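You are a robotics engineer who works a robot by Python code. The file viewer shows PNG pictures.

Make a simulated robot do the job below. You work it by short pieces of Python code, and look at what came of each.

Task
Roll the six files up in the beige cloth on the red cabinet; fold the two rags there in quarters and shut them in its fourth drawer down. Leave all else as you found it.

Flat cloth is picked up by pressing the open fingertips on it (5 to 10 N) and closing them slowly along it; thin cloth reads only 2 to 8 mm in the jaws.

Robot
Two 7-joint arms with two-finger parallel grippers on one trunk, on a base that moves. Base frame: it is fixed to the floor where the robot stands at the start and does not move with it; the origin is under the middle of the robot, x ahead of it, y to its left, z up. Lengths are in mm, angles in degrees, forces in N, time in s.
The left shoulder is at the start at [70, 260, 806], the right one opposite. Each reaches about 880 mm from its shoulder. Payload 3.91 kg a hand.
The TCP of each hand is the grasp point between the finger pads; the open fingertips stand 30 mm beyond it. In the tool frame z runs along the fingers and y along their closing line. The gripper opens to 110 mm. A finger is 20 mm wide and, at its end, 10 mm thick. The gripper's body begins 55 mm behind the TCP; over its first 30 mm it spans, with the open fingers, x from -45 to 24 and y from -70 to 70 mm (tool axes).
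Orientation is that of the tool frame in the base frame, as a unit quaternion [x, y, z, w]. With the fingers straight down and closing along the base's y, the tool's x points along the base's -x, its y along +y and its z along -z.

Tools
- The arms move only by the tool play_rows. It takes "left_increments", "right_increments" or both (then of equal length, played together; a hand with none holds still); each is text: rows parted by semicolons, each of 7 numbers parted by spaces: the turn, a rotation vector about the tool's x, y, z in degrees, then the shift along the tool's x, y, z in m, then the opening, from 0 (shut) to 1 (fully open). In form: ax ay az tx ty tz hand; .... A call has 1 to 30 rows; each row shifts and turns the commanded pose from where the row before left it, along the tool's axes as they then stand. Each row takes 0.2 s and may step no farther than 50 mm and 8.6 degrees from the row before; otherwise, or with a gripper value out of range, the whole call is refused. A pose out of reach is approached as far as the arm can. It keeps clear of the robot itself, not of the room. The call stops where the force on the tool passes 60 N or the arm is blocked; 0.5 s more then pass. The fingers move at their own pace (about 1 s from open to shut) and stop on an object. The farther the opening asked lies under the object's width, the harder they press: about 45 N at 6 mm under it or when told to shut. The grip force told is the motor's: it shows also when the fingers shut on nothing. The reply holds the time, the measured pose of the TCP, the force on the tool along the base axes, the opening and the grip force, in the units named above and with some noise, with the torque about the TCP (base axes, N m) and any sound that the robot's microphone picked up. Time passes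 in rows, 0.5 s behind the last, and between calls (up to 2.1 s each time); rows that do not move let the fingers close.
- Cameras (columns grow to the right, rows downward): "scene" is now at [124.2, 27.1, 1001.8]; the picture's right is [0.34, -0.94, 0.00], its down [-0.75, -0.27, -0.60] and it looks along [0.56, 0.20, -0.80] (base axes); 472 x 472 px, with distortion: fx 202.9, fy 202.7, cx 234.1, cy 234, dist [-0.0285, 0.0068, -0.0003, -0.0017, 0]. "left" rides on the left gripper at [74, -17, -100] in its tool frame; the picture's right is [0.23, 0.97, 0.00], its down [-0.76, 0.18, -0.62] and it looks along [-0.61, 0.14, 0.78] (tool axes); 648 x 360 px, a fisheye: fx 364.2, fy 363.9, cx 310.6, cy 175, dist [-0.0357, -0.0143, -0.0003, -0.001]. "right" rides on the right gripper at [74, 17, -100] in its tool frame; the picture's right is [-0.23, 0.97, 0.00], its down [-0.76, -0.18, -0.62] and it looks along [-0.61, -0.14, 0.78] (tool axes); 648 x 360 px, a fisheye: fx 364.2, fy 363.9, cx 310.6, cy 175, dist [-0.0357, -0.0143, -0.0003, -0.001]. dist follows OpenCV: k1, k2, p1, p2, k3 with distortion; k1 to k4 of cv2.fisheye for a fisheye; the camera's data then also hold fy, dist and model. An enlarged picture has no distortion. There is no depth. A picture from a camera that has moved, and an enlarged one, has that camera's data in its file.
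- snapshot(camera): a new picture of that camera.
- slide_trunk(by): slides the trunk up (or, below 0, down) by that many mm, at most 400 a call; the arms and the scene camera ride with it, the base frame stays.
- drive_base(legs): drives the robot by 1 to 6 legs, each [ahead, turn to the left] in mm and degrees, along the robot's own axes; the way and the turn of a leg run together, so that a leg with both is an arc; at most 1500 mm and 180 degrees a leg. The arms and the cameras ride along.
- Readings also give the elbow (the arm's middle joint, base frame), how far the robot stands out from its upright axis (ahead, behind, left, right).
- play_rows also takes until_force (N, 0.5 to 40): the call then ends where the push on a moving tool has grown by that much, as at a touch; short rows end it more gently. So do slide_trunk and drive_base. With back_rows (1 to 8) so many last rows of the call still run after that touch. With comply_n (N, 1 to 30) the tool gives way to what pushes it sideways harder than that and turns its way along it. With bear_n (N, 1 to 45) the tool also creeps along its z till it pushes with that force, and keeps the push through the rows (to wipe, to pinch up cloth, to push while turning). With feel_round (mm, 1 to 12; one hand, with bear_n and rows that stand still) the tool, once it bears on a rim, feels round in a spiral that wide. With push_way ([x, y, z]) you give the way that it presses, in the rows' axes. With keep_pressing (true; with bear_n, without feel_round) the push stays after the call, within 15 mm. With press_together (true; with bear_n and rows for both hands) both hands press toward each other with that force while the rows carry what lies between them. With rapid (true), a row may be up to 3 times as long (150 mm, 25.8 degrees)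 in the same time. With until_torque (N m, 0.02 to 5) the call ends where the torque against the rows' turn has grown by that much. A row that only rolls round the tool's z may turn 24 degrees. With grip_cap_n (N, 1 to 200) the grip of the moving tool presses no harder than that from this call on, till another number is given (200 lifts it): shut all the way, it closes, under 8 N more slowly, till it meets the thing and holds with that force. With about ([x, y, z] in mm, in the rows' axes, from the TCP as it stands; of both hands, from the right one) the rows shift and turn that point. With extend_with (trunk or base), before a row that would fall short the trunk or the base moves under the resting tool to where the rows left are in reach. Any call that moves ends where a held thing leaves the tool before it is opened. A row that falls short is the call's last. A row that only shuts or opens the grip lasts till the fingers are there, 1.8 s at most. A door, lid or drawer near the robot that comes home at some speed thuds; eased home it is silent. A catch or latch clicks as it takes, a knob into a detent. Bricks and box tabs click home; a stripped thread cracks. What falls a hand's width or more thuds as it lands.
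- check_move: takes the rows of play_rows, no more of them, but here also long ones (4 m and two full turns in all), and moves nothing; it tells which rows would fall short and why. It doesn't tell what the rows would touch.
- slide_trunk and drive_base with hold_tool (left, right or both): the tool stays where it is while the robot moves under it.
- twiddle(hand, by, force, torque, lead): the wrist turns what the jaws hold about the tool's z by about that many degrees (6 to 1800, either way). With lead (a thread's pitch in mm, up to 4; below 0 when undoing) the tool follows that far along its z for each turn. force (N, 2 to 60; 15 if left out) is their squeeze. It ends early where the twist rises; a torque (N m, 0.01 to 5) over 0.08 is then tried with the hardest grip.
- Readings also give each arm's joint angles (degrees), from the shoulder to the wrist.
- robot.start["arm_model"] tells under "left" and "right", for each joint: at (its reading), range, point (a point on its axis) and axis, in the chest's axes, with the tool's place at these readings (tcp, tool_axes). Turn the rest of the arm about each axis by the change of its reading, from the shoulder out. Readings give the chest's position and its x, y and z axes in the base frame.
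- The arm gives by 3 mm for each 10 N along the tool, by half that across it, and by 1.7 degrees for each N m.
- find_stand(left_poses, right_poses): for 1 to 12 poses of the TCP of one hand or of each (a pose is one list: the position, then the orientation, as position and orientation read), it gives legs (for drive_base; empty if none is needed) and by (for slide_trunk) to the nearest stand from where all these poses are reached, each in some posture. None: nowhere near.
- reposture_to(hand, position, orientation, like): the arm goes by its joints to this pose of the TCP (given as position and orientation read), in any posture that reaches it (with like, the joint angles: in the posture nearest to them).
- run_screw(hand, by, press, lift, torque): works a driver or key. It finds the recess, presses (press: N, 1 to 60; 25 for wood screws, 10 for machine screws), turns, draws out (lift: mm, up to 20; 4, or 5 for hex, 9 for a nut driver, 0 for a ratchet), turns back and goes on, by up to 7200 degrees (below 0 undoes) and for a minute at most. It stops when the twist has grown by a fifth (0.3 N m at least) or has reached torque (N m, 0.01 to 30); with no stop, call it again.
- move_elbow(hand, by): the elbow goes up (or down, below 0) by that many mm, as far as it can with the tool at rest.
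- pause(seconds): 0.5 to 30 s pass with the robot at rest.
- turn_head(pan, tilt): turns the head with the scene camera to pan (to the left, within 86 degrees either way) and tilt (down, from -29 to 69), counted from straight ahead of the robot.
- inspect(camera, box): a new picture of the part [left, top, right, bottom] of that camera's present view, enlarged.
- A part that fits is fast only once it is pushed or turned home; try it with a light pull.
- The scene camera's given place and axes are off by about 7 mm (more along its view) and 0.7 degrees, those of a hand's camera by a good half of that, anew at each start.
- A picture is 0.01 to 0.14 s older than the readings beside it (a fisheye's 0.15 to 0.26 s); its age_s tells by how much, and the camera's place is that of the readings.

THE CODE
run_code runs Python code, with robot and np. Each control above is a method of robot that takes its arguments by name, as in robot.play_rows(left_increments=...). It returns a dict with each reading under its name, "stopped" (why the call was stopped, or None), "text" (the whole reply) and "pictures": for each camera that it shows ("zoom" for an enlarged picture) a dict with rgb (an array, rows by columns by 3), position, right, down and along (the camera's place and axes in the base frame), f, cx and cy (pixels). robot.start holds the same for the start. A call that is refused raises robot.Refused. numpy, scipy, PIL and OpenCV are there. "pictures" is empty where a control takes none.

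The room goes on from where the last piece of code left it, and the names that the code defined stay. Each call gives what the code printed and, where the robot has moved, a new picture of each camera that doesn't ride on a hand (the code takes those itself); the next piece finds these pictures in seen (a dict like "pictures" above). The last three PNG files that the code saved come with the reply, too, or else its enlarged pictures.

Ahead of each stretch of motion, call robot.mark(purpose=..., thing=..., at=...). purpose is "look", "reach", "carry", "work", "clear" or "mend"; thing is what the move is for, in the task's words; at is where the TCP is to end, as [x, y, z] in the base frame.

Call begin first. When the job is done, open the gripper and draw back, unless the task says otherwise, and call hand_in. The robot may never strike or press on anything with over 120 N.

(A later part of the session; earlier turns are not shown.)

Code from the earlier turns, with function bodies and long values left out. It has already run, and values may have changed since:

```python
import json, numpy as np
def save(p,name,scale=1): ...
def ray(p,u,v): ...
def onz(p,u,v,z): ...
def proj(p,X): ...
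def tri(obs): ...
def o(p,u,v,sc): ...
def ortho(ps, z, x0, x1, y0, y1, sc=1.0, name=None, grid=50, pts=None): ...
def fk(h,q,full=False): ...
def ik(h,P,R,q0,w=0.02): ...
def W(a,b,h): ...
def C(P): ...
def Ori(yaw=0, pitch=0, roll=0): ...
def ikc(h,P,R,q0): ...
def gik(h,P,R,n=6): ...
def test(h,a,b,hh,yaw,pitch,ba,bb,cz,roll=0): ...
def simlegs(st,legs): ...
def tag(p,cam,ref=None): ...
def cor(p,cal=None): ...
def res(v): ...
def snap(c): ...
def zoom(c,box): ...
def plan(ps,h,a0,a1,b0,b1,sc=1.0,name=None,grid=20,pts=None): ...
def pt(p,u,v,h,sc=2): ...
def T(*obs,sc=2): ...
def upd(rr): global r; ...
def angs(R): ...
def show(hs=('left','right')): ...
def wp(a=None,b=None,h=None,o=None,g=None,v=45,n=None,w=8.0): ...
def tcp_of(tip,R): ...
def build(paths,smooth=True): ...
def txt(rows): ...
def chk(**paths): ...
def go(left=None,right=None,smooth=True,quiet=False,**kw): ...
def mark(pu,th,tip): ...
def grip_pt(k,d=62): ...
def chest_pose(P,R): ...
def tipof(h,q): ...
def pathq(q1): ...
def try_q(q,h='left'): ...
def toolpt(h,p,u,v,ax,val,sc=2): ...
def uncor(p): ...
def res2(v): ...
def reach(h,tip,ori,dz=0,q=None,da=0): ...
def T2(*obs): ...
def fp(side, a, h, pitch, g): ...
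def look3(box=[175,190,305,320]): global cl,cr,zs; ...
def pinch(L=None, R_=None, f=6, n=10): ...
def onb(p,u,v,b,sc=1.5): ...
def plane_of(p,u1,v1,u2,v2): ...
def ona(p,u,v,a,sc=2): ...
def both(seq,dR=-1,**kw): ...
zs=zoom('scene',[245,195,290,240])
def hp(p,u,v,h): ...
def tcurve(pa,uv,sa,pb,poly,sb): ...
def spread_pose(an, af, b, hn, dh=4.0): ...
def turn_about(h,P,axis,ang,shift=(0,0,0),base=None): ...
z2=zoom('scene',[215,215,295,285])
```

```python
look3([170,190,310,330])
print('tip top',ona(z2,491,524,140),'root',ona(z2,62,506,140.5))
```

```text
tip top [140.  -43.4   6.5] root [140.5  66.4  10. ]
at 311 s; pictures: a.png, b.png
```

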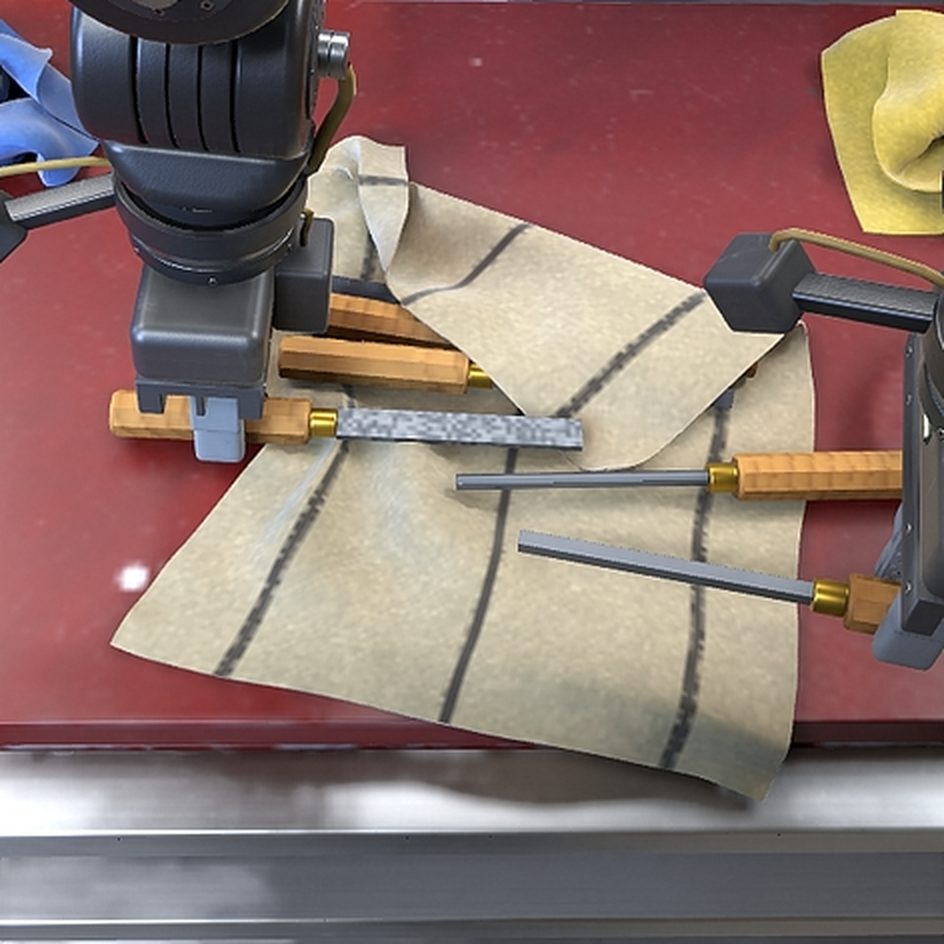

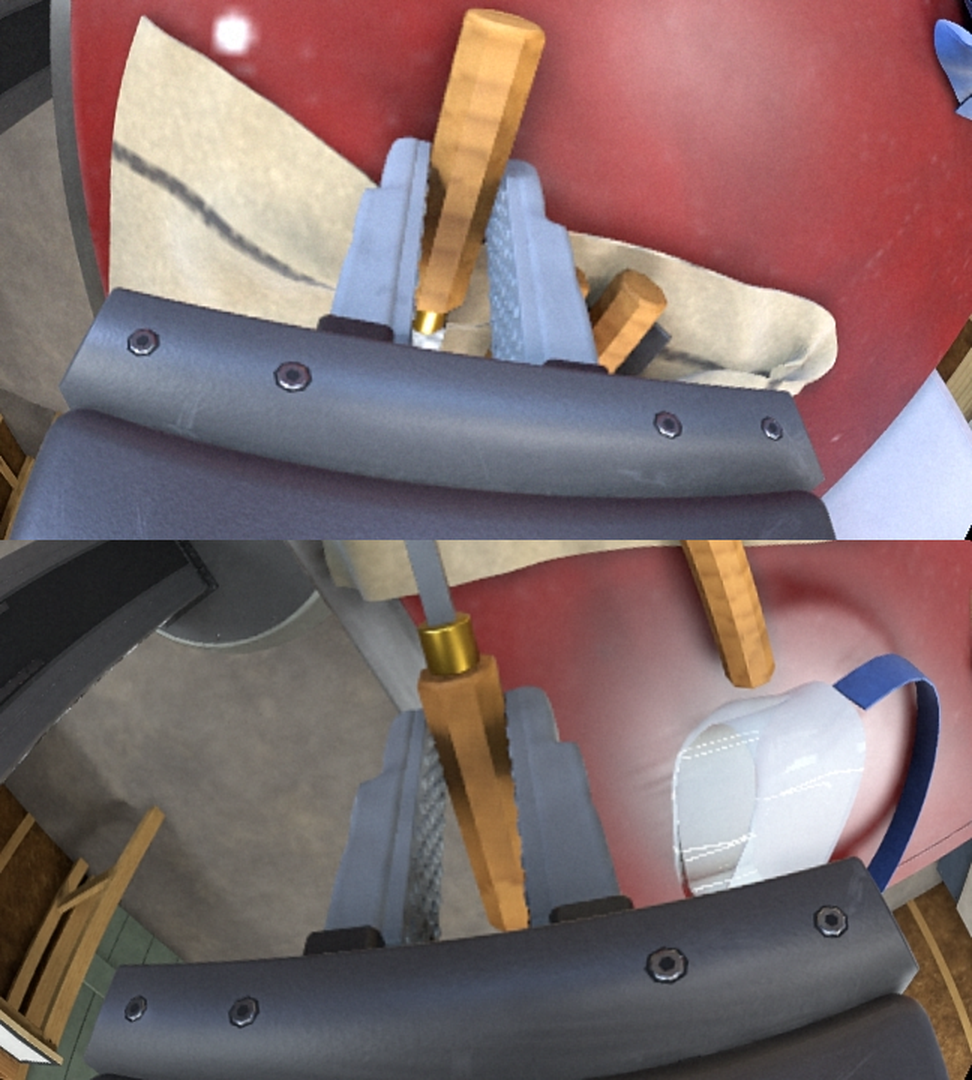

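```python
mark('carry','rasp (one of the six files)',(142,44,7))
go(left=[wp(139,139,8,v=8),wp(140,132,20,o=(-92,0,1.3),n=2),wp(141,44,19,o=(-94,0,1.3),v=24),wp(142,44,7.5,v=6)],smooth=False,quiet=True)
mark('reach','beige cloth',(235,62,70))
rr=go(left=[wp(141,44,7.5,g=25,n=3),wp(141,46,42,v=14),wp(215,75,80,o=(-125,0,0),g=34)],grip_cap_n=200)
look3([170,170,330,330])
z2=zoom('scene',[205,200,260,255]); save(z2,'c.png',2)
```

```text
left tip [215.2  75.3  80.8] ypr [-125.1    0.     0.3] open 34.4 grip 0.0 F [ 0.1 -0.2  0.2] q [ 112    0 -119   82  -64   26   46]
t 316.4 stopped None ["left joints allow a turn about the tool's z of: [230.0, -130.0]"]
at 316 s; pictures: scene, a.png, b.png, c.png
```

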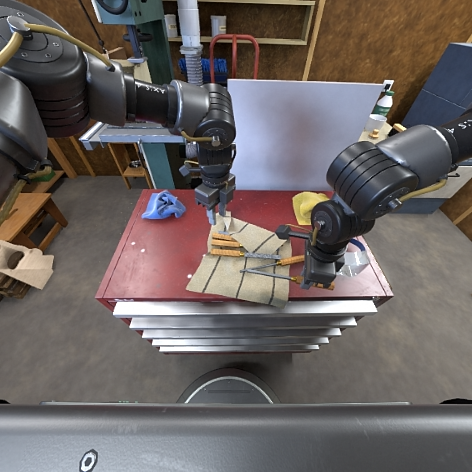

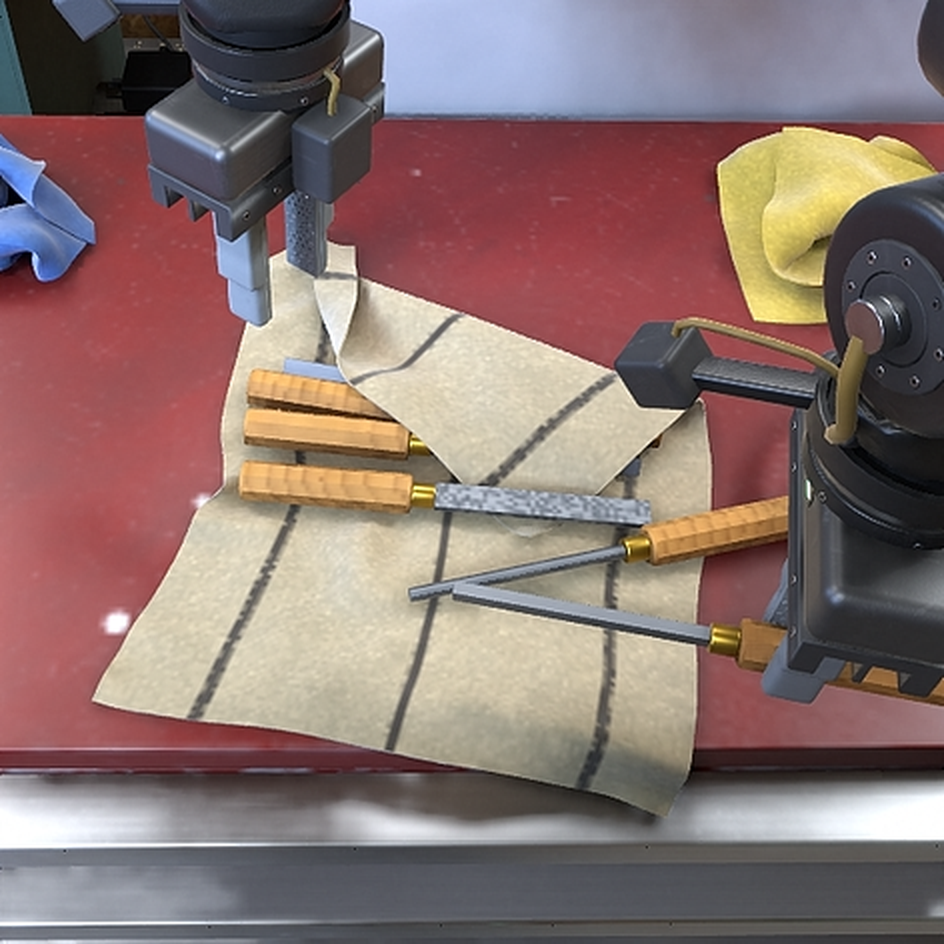

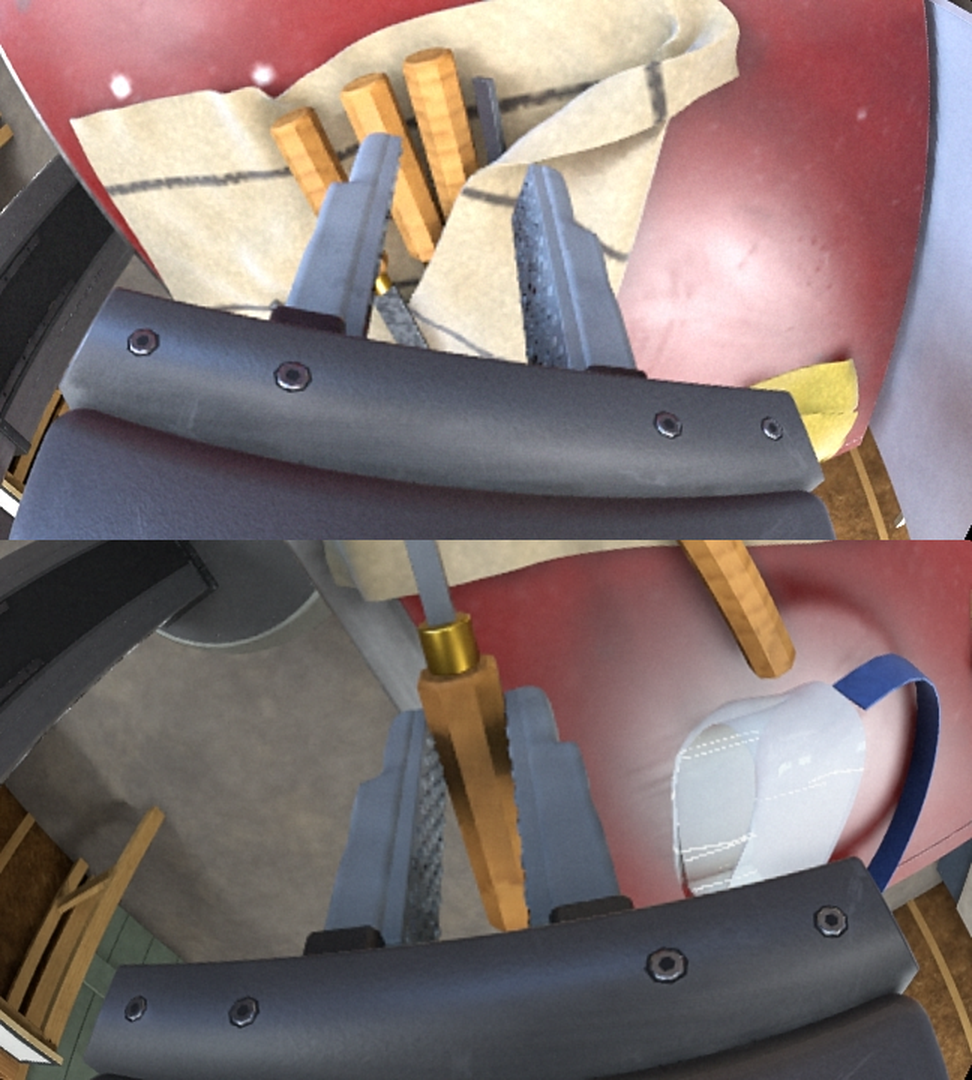

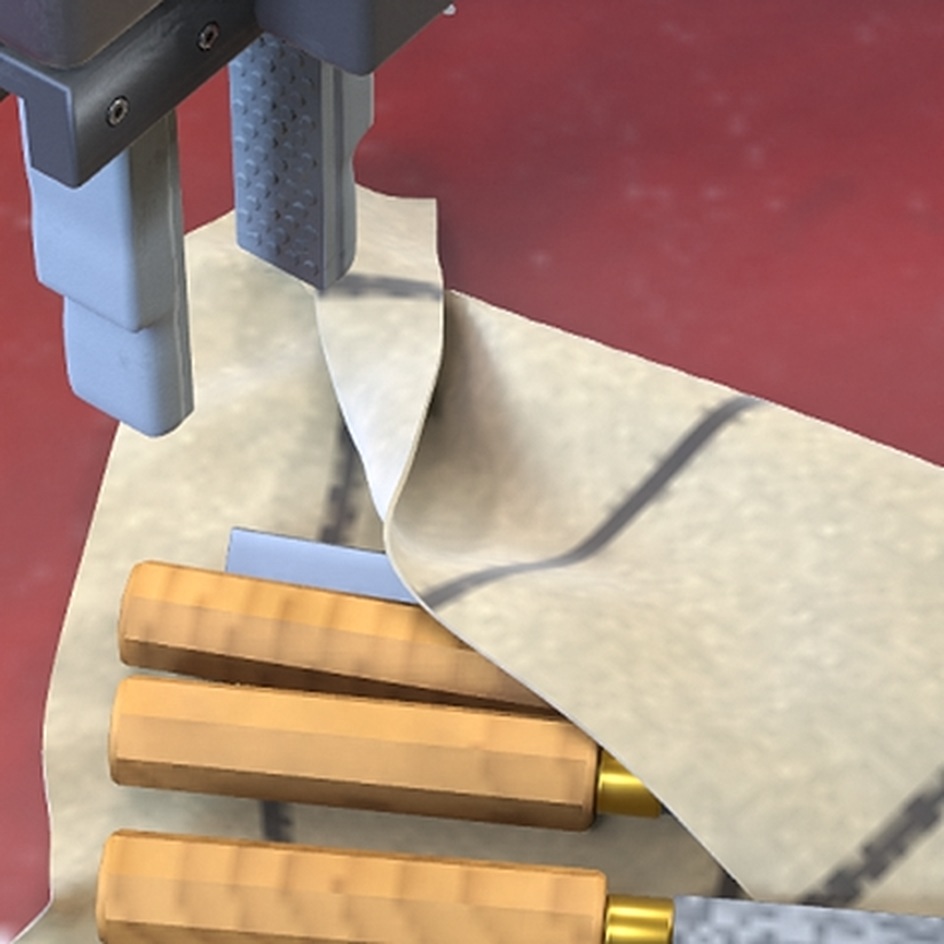

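```python
z3=zoom('left',[270,0,510,180]); save(z3,'a.png',1.5)
for nm,p1,p2 in [('edge@stripe',(660,125),(440,293)),('ridge@stripe',(653,63),(320,288)),('twist',(495,165),(387,525)),('mid stripe',(465,188),(428,605)),('corner',(738,75),(437,199))]:
    print(nm,T2((cl,*p1,1.5),(z2,*p2,2)))
poly=[(653,63),(610,80),(560,112),(520,145),(497,162)]
for uv in [(328,370),(350,440),(372,500)]: print('ridge',uv,tcurve(z2,uv,2,cl,poly,1.5))
poly=[(660,125),(620,143),(560,160),(497,165)]
for uv in [(440,370),(420,440),(402,490)]: print('edge',uv,tcurve(z2,uv,2,cl,poly,1.5))
```

```text
edge@stripe ([287.4, 38.5, 16.2], [0.5, 0.5])
ridge@stripe ([292.2, 63.4, 11.6], [0.1, 0.1])
twist ([218.4, 47.2, 23.2], [0.1, 0.1])
mid stripe ([202.5, 39.3, 19.0], [0.3, 0.3])
corner ([334.6, 40.7, -3.2], [0.2, 0.2])
ridge (328, 370) ([269.1, 60.6, 11.8], np.float64(0.0))
ridge (350, 440) ([249.6, 55.4, 12.6], np.float64(0.0))
ridge (372, 500) ([224.6, 50.1, 23.2], np.float64(0.0))
edge (440, 370) ([261.2, 38.2, 20.7], np.float64(0.0))
edge (420, 440) ([239.3, 41.7, 24.0], np.float64(0.2))
edge (402, 490) ([227.2, 44.7, 23.3], np.float64(0.1))
at 316 s; pictures: a.png
```

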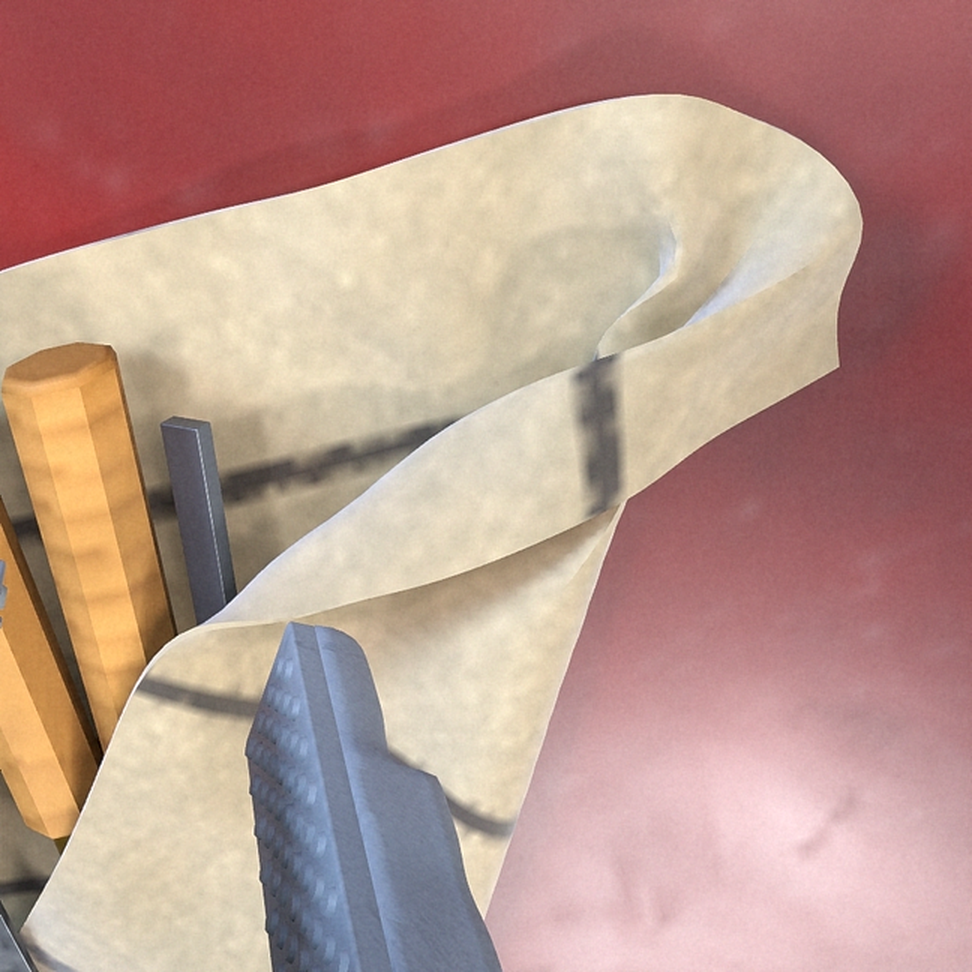

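```python
mark('reach','beige cloth',(243,47,11))
go(left=[wp(243,45,40,o=(-191,0,0),g=32),wp(243,45,11.5,v=12)],quiet=True)
rr=go(left=[wp(243,48,11.5,g=0,n=6),wp(n=2)],smooth=False)
cl=snap('left');save(cl,'a.png',1.5)
for tip,o_ in [((320,-5,70),(-109,0,0)),((320,-5,70),(-109,15,0)),((350,-12,30),(-100,20,0))]:
    q,e=reach('left',tip,o_);print(tip,o_,np.round(q),e)
```

```text
left tip [243.4  48.   10.6] ypr [169.1   0.    0.1] open 1.8 grip 44.8 F [-0.  -0.2  0.1] q [ 105   -8 -128   69  -57   28  -21]
t 321.8 stopped None ["left joints allow a turn about the tool's z of: [160.0, -210.0]"]
(320, -5, 70) (-109, 0, 0) [ 106.  -22. -146.   39.  -47.   54.   58.] 12.714208277885241
(320, -5, 70) (-109, 15, 0) [ 101.  -16. -112.   45.  -72.   12.   44.] 0.0015401028084865707
(350, -12, 30) (-100, 20, 0) [  94.  -19. -111.   34.  -69.    4.   46.] 0.007022692759144827
at 322 s; pictures: scene, a.png
```

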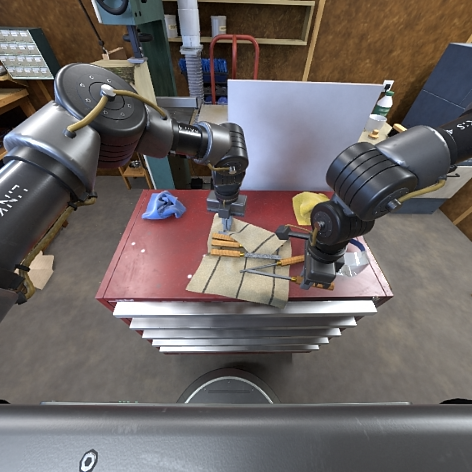

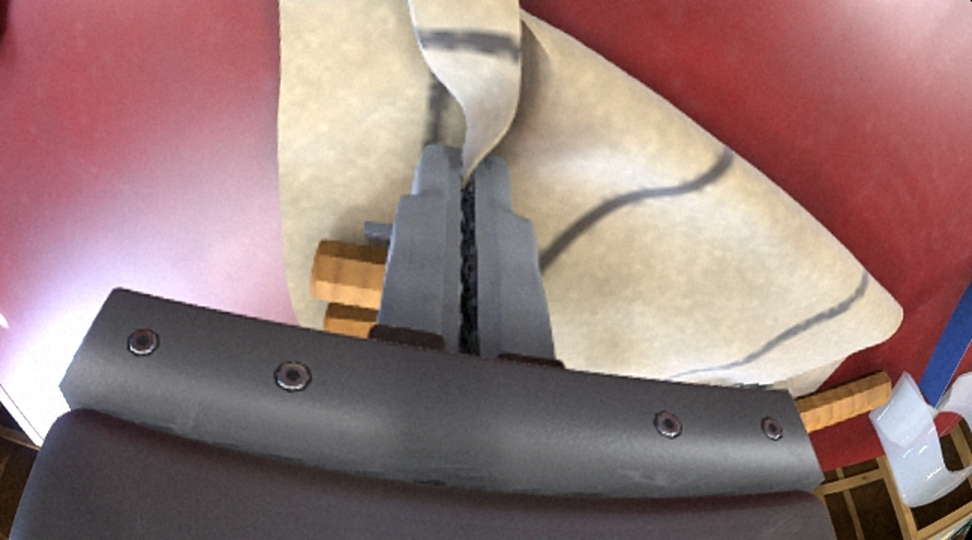

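```python
mark('mend','beige cloth',(315,-8,80))
rr=go(left=[wp(268,28,62,o=(-160,8,0),n=5),wp(315,-8,80,o=(-112,18,0),n=7)])
look3([170,170,330,330])
zs2=zoom('scene',[190,190,320,320])
plan(zs2,12,-20,360,-240,130,sc=2.5,name='c.png')
```

```text
left tip [314.4  -7.4  80.8] ypr [-112.    18.2   -0.1] open 1.8 grip 45.1 F [-0.1 -0.5 -0.1] q [ 103  -13 -111   54  -71    8   47]
t 324.8 stopped None ["left joints allow a turn about the tool's z of: [240.0, -130.0]"]
at 325 s; pictures: scene, a.png, b.png, c.png
```

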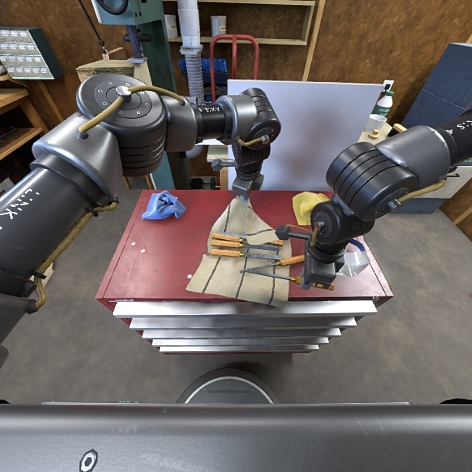

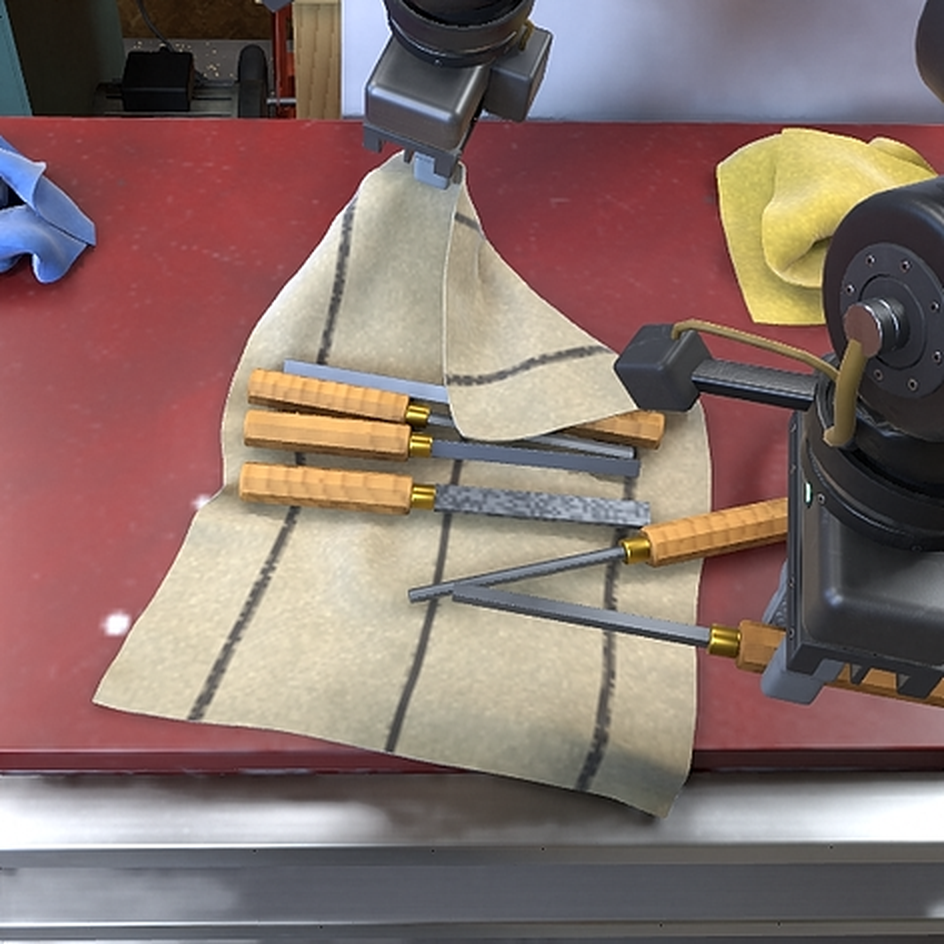

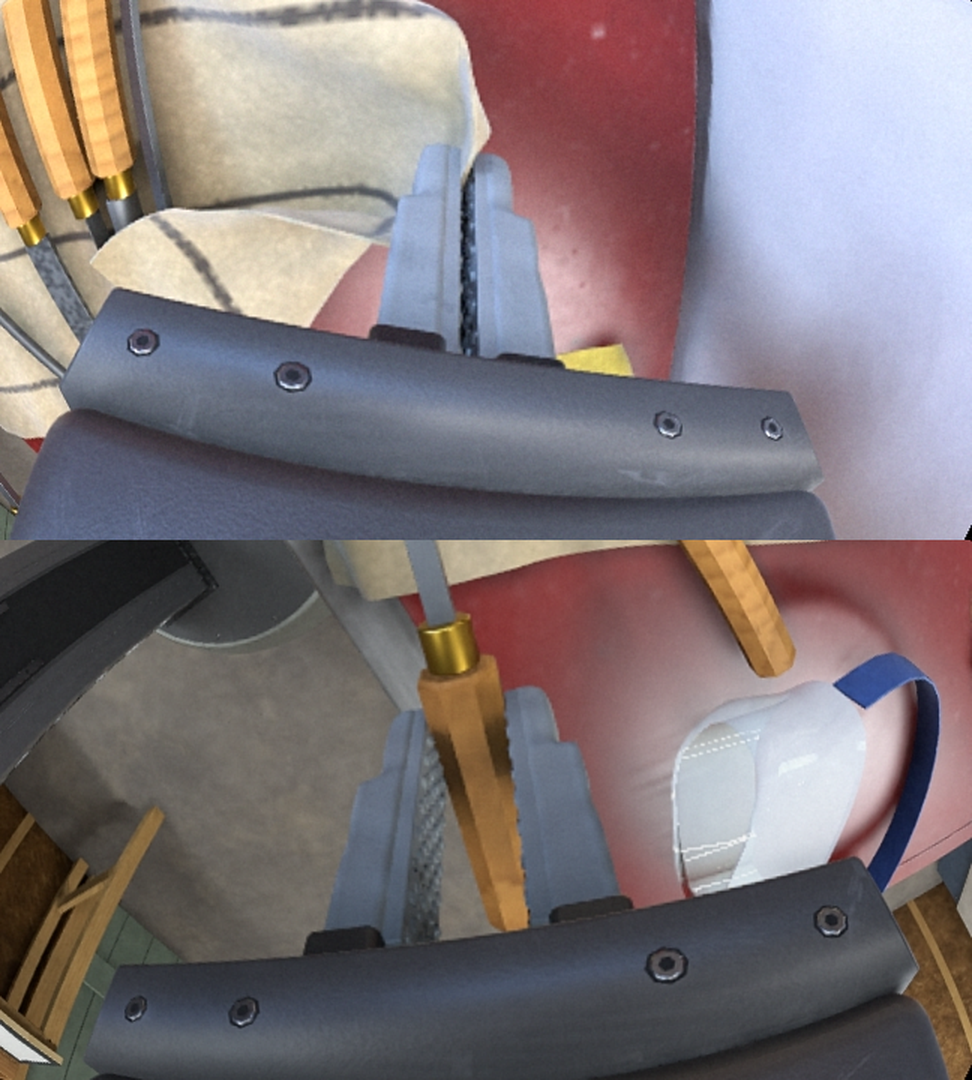

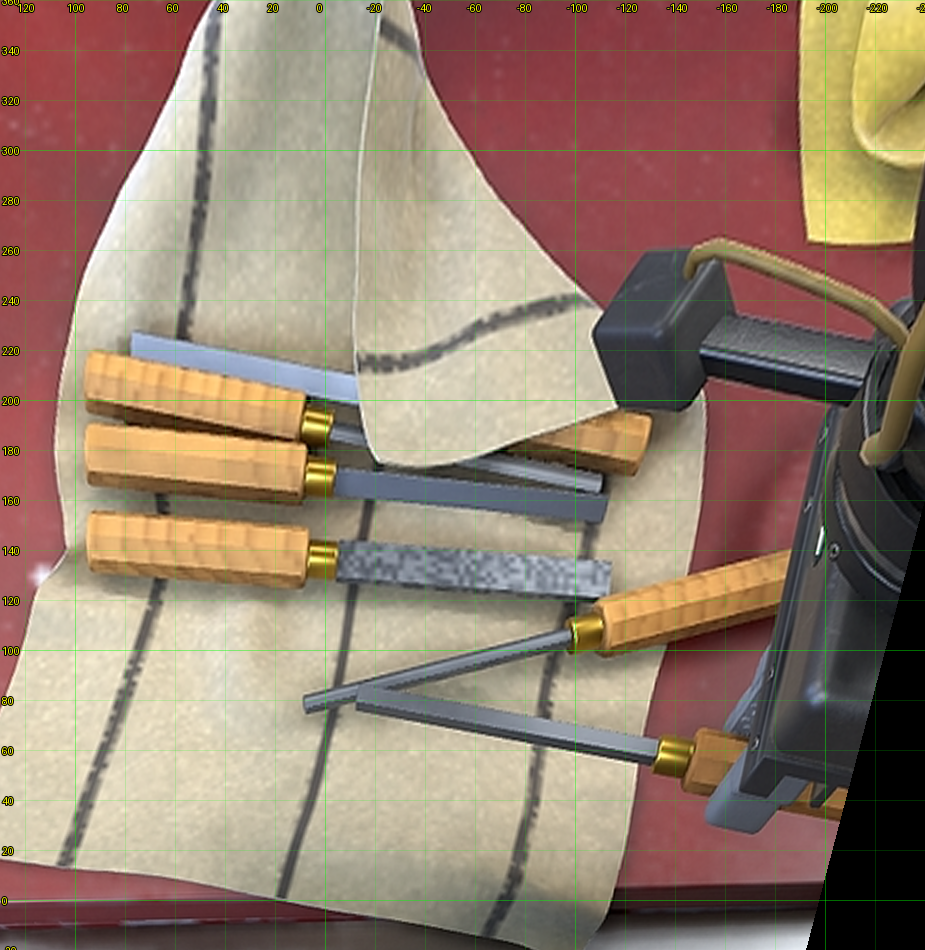

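```python
mark('carry','square file (one of the six files)',(148,-53,14))
go(right=[wp(146,-56,42,o=(265.3,0,1),v=35),wp(148.5,-53,24,n=2)],quiet=True)
rr=go(right=[wp(148.5,-53,13.5,v=4)],until_force=2.5,smooth=False)
look3([170,170,330,330])
```

```text
right tip [148.5 -53.   13.4] ypr [-94.9  -0.1   0.8] open 18.4 grip 21.9 F [-0.2  0.1 -0.1] q [ 108    9 -121  104  -58   11  -82]
t 328.2 stopped None ["right joints allow a turn about the tool's z of: [70.0, -100.0]"]
at 328 s; pictures: scene, a.png, b.png
```

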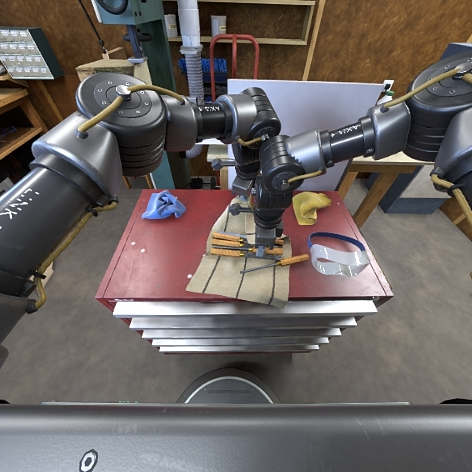

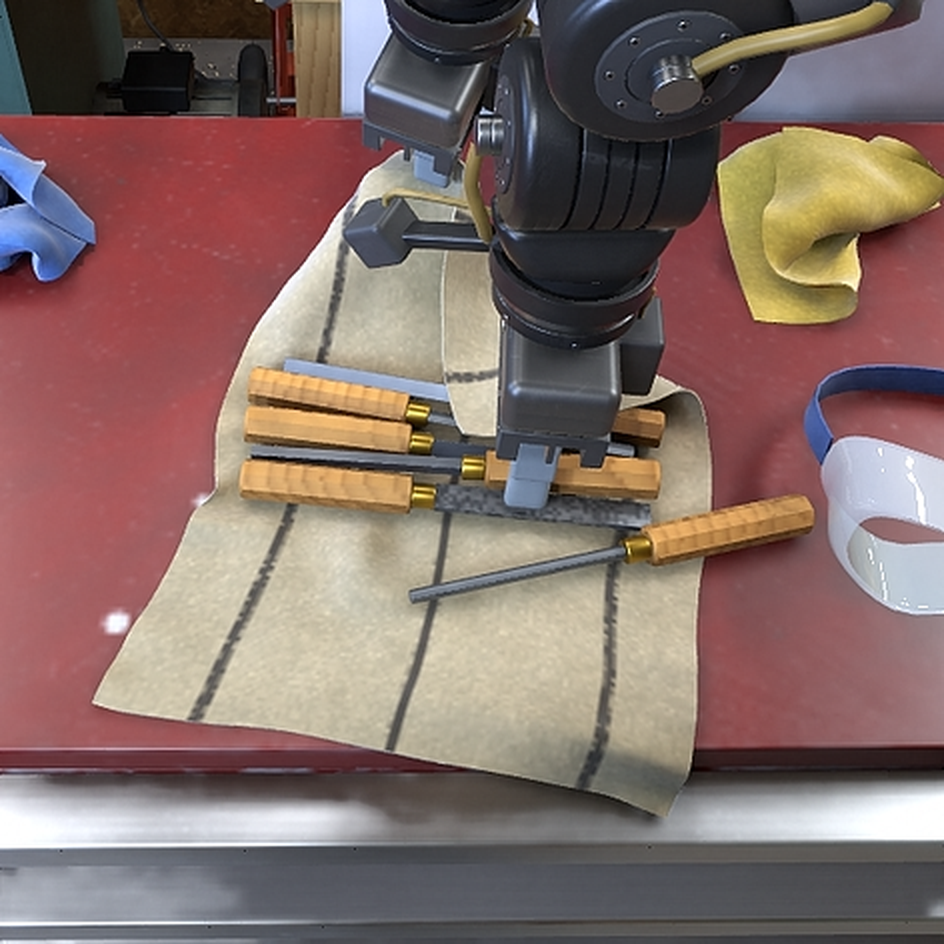

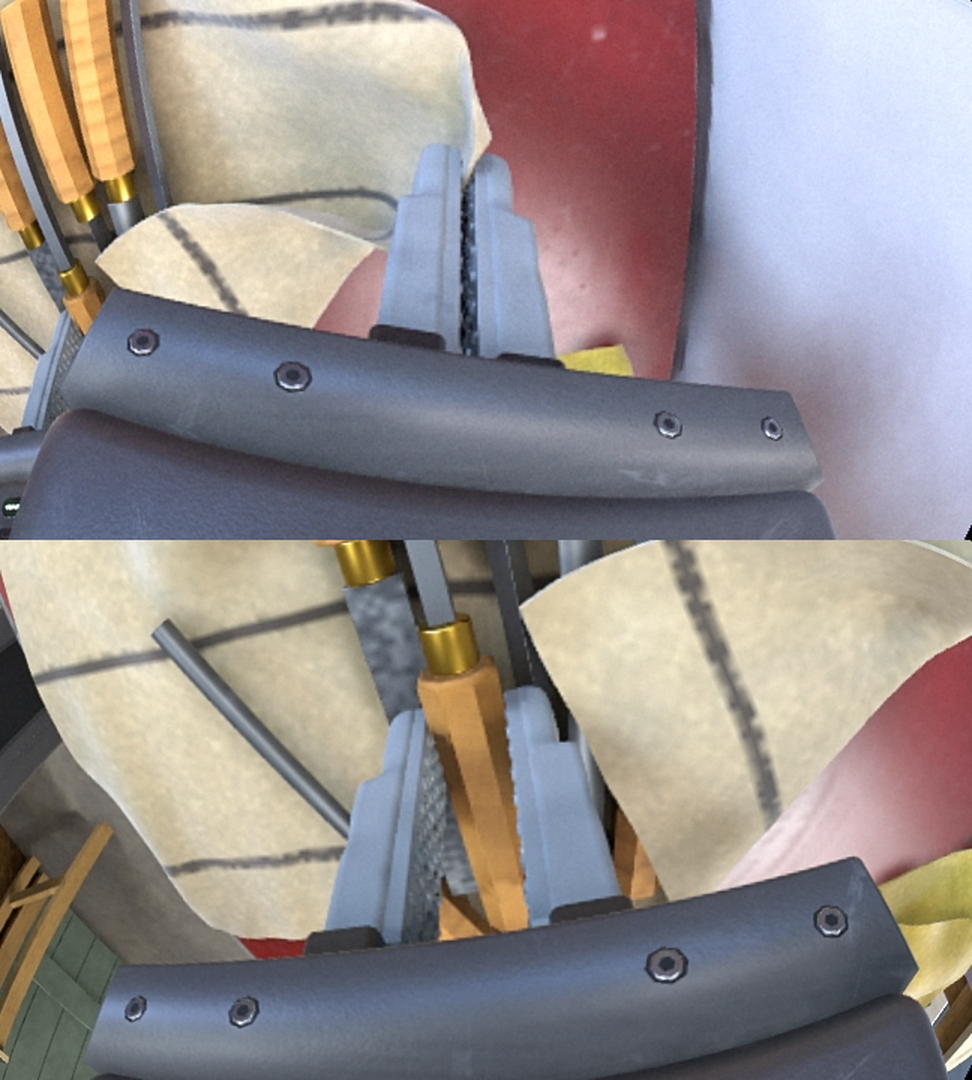

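```python
mark('reach','round file (one of the six files)',(119,-143,7))
go(right=[wp(g=25,n=3),wp(148,-54,40,v=14),wp(119,-143,40,o=(285,0,0),g=29,v=35)],quiet=True)
cr=snap('right');zs2=zoom('scene',[190,190,320,320])
plan(cr,14,40,200,-220,-60,sc=4,name='a.png');plan(zs2,12,-20,260,-240,130,sc=2.5,name='b.png')
```

```text
at 330 s; pictures: scene, a.png, b.png
```

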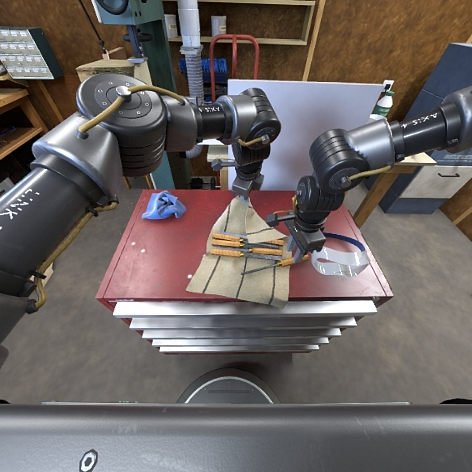

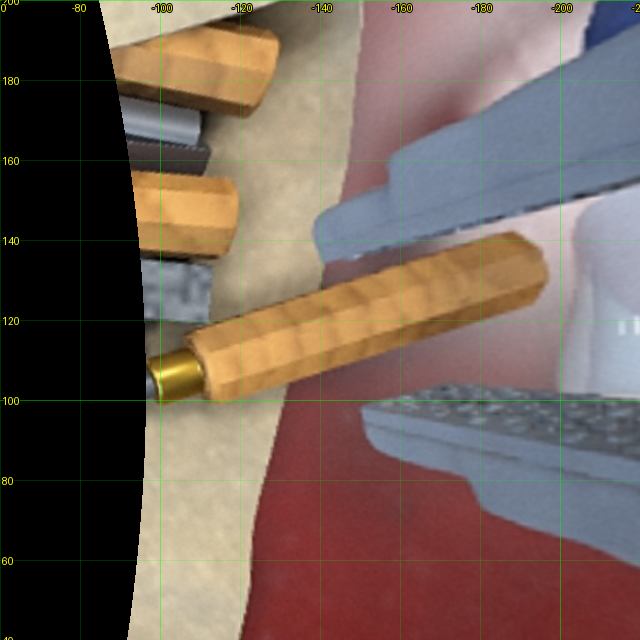

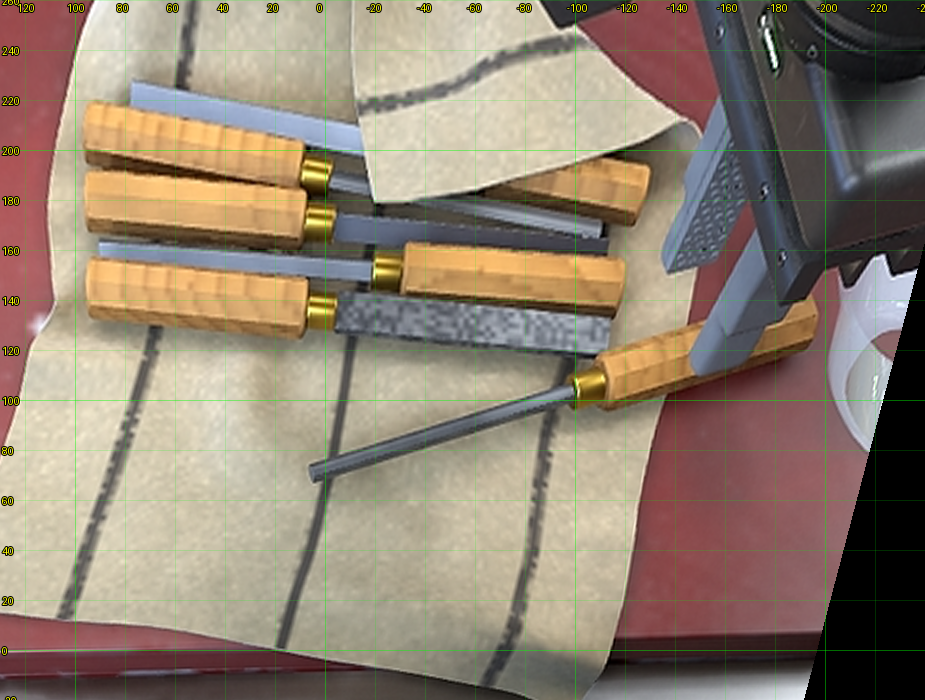

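```python
go(right=[wp(118,-143,7,o=(287,0,0),v=12),wp(g=0,n=4),wp(n=2)],grip_cap_n=25)
mark('carry','round file (one of the six files)',(168,-66,23))
go(left=[wp(318,-8,82,n=2),wp(324,-8,84,n=2),wp(n=1)],right=[wp(119,-142,42,v=18),wp(165,-68,44,o=(264,0,1.5),v=30),wp(168,-66,32,n=2)],quiet=True)
rr=go(right=[wp(168,-66,22,v=4)],until_force=2.5,smooth=False)
look3([170,170,330,330])
```

```text
right tip [ 118.1 -143.4    6.9] ypr [-73.  -0.  -0.] open 18.4 grip 21.6 F [-0.4  0.2 -0.4] q [ 110   21 -126  116  -56    5 -105]
t 333.1 stopped None ["right joints allow a turn about the tool's z of: [280.0, -70.0]"]
right tip [168.1 -66.3  21.5] ypr [-95.9  -0.1   1.7] open 18.4 grip 21.2 F [-0.4  0.3 -0.7] q [ 109   11 -122  101  -58   13  -85]
t 336.4 stopped None ["right joints allow a turn about the tool's z of: [70.0, -90.0]"]
at 336 s; pictures: scene, a.png, b.png
```

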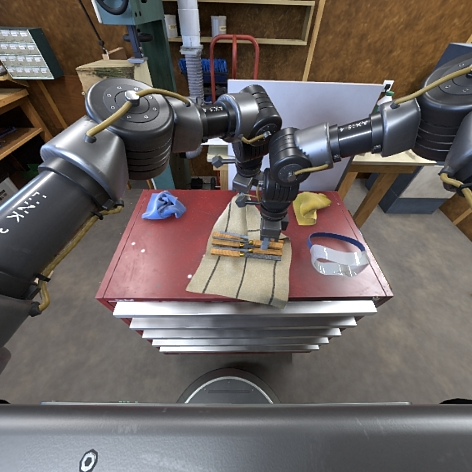

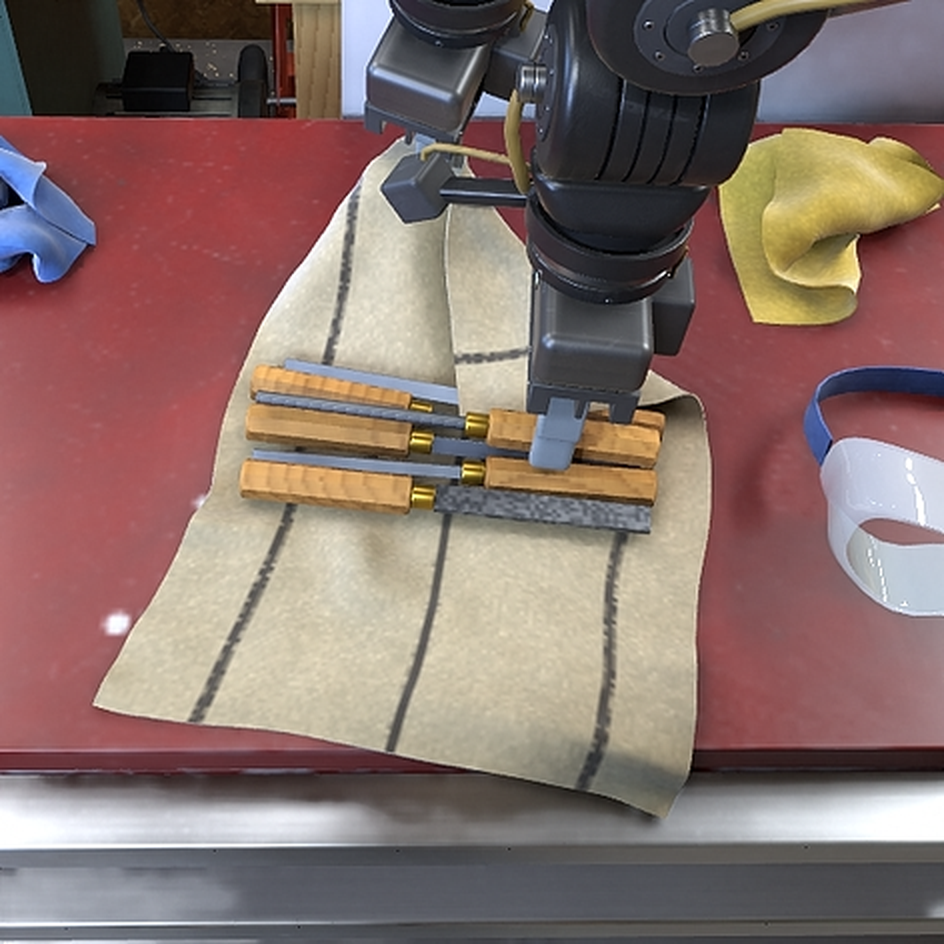

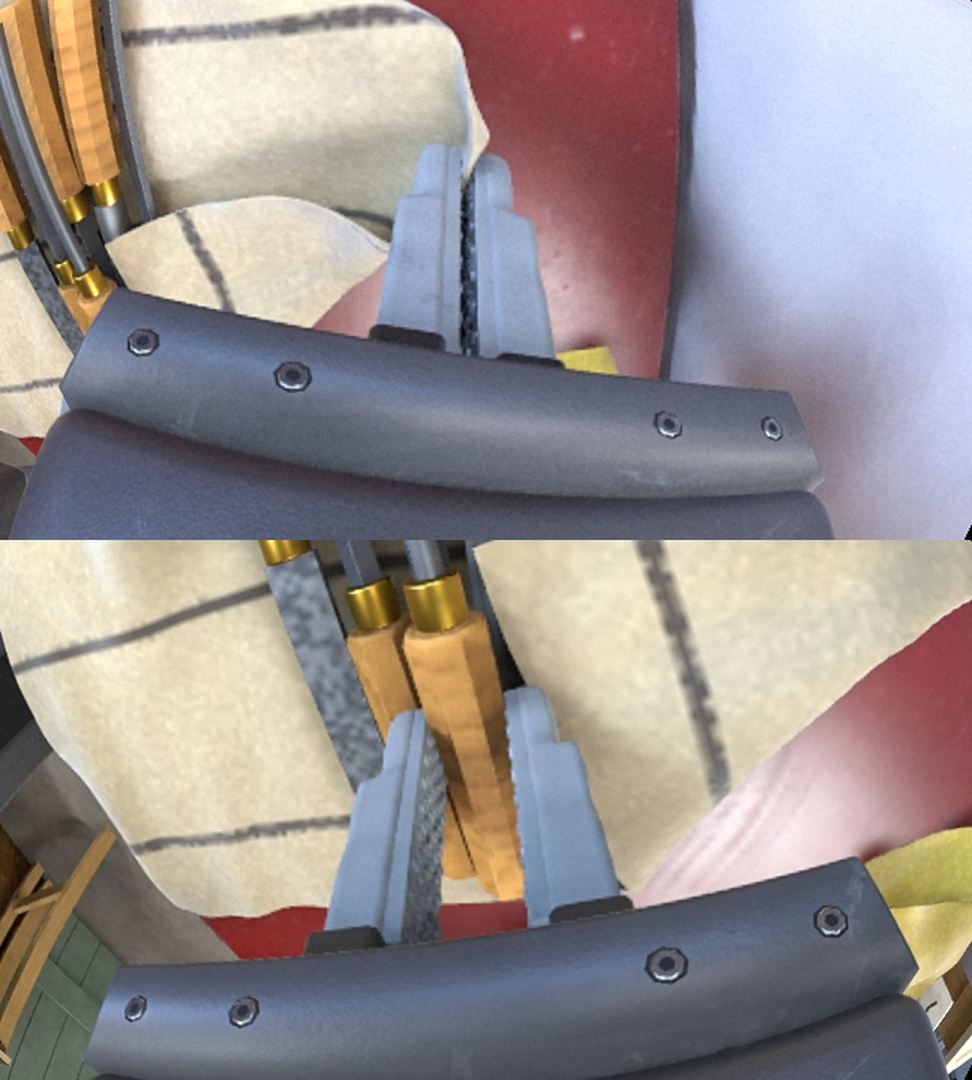

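```python
mark('clear','round file (one of the six files)',(190,-130,75))
go(right=[wp(g=25,n=3),wp(168,-68,55,v=16),wp(175,-135,80,o=(215,0,0),g=32)],quiet=True,grip_cap_n=200)
PL=[wp(352,-16,28,o=(-100,14,-32),n=6)]
chk(left=PL)
mark('work','beige cloth',(352,-16,28))
rr=go(left=PL)
look3([170,160,330,320])
```

```text
{'left': 6}
every row is in reach
left tip [352.3 -15.5  28.6] ypr [-100.    14.4  -32.2] open 1.8 grip 44.6 F [-0.1 -0.1 -0.5] q [ 87   5 -95  56 -50   8  48]
t 341.9 stopped None ["left joints allow a turn about the tool's z of: [260.0, -200.0]"]
at 342 s; pictures: scene, a.png, b.png
```

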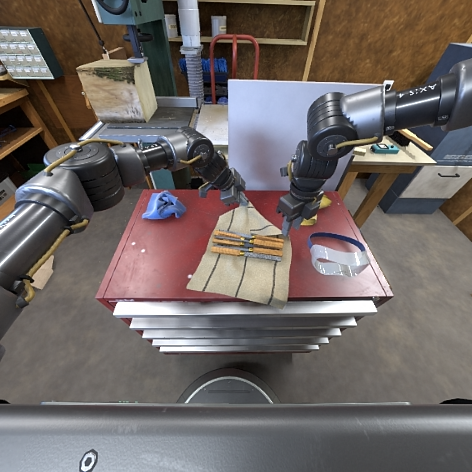

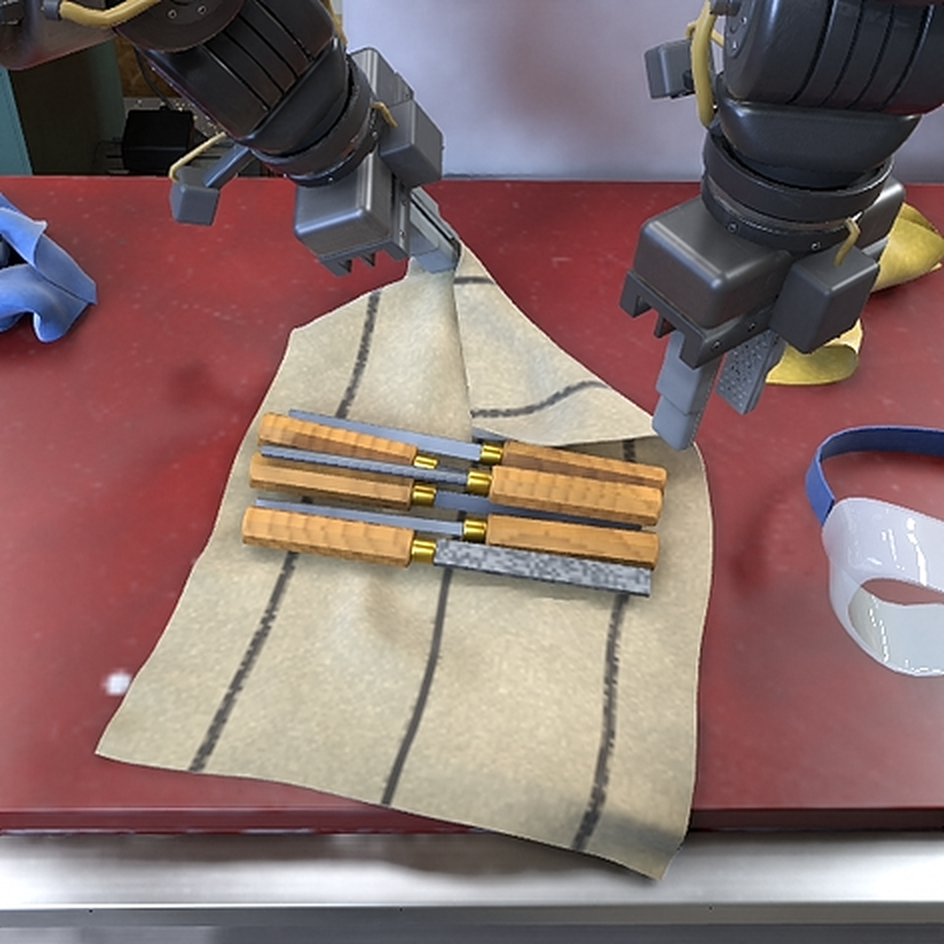

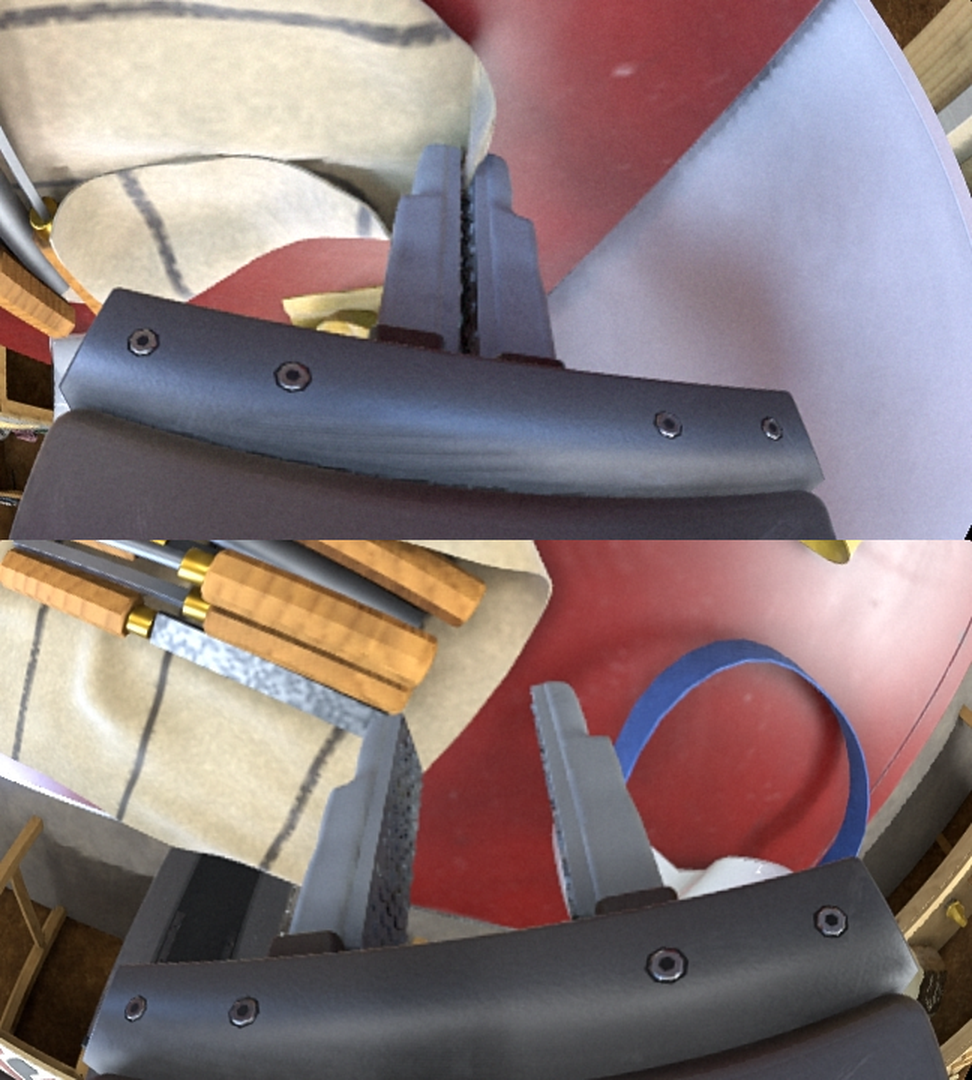

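```python
z2=zoom('scene',[205,190,300,265]); save(z2,'a.png',2)
z3=zoom('left',[0,0,360,240]); save(z3,'b.png',1.5)
```

```text
at 342 s; pictures: a.png, b.png
```

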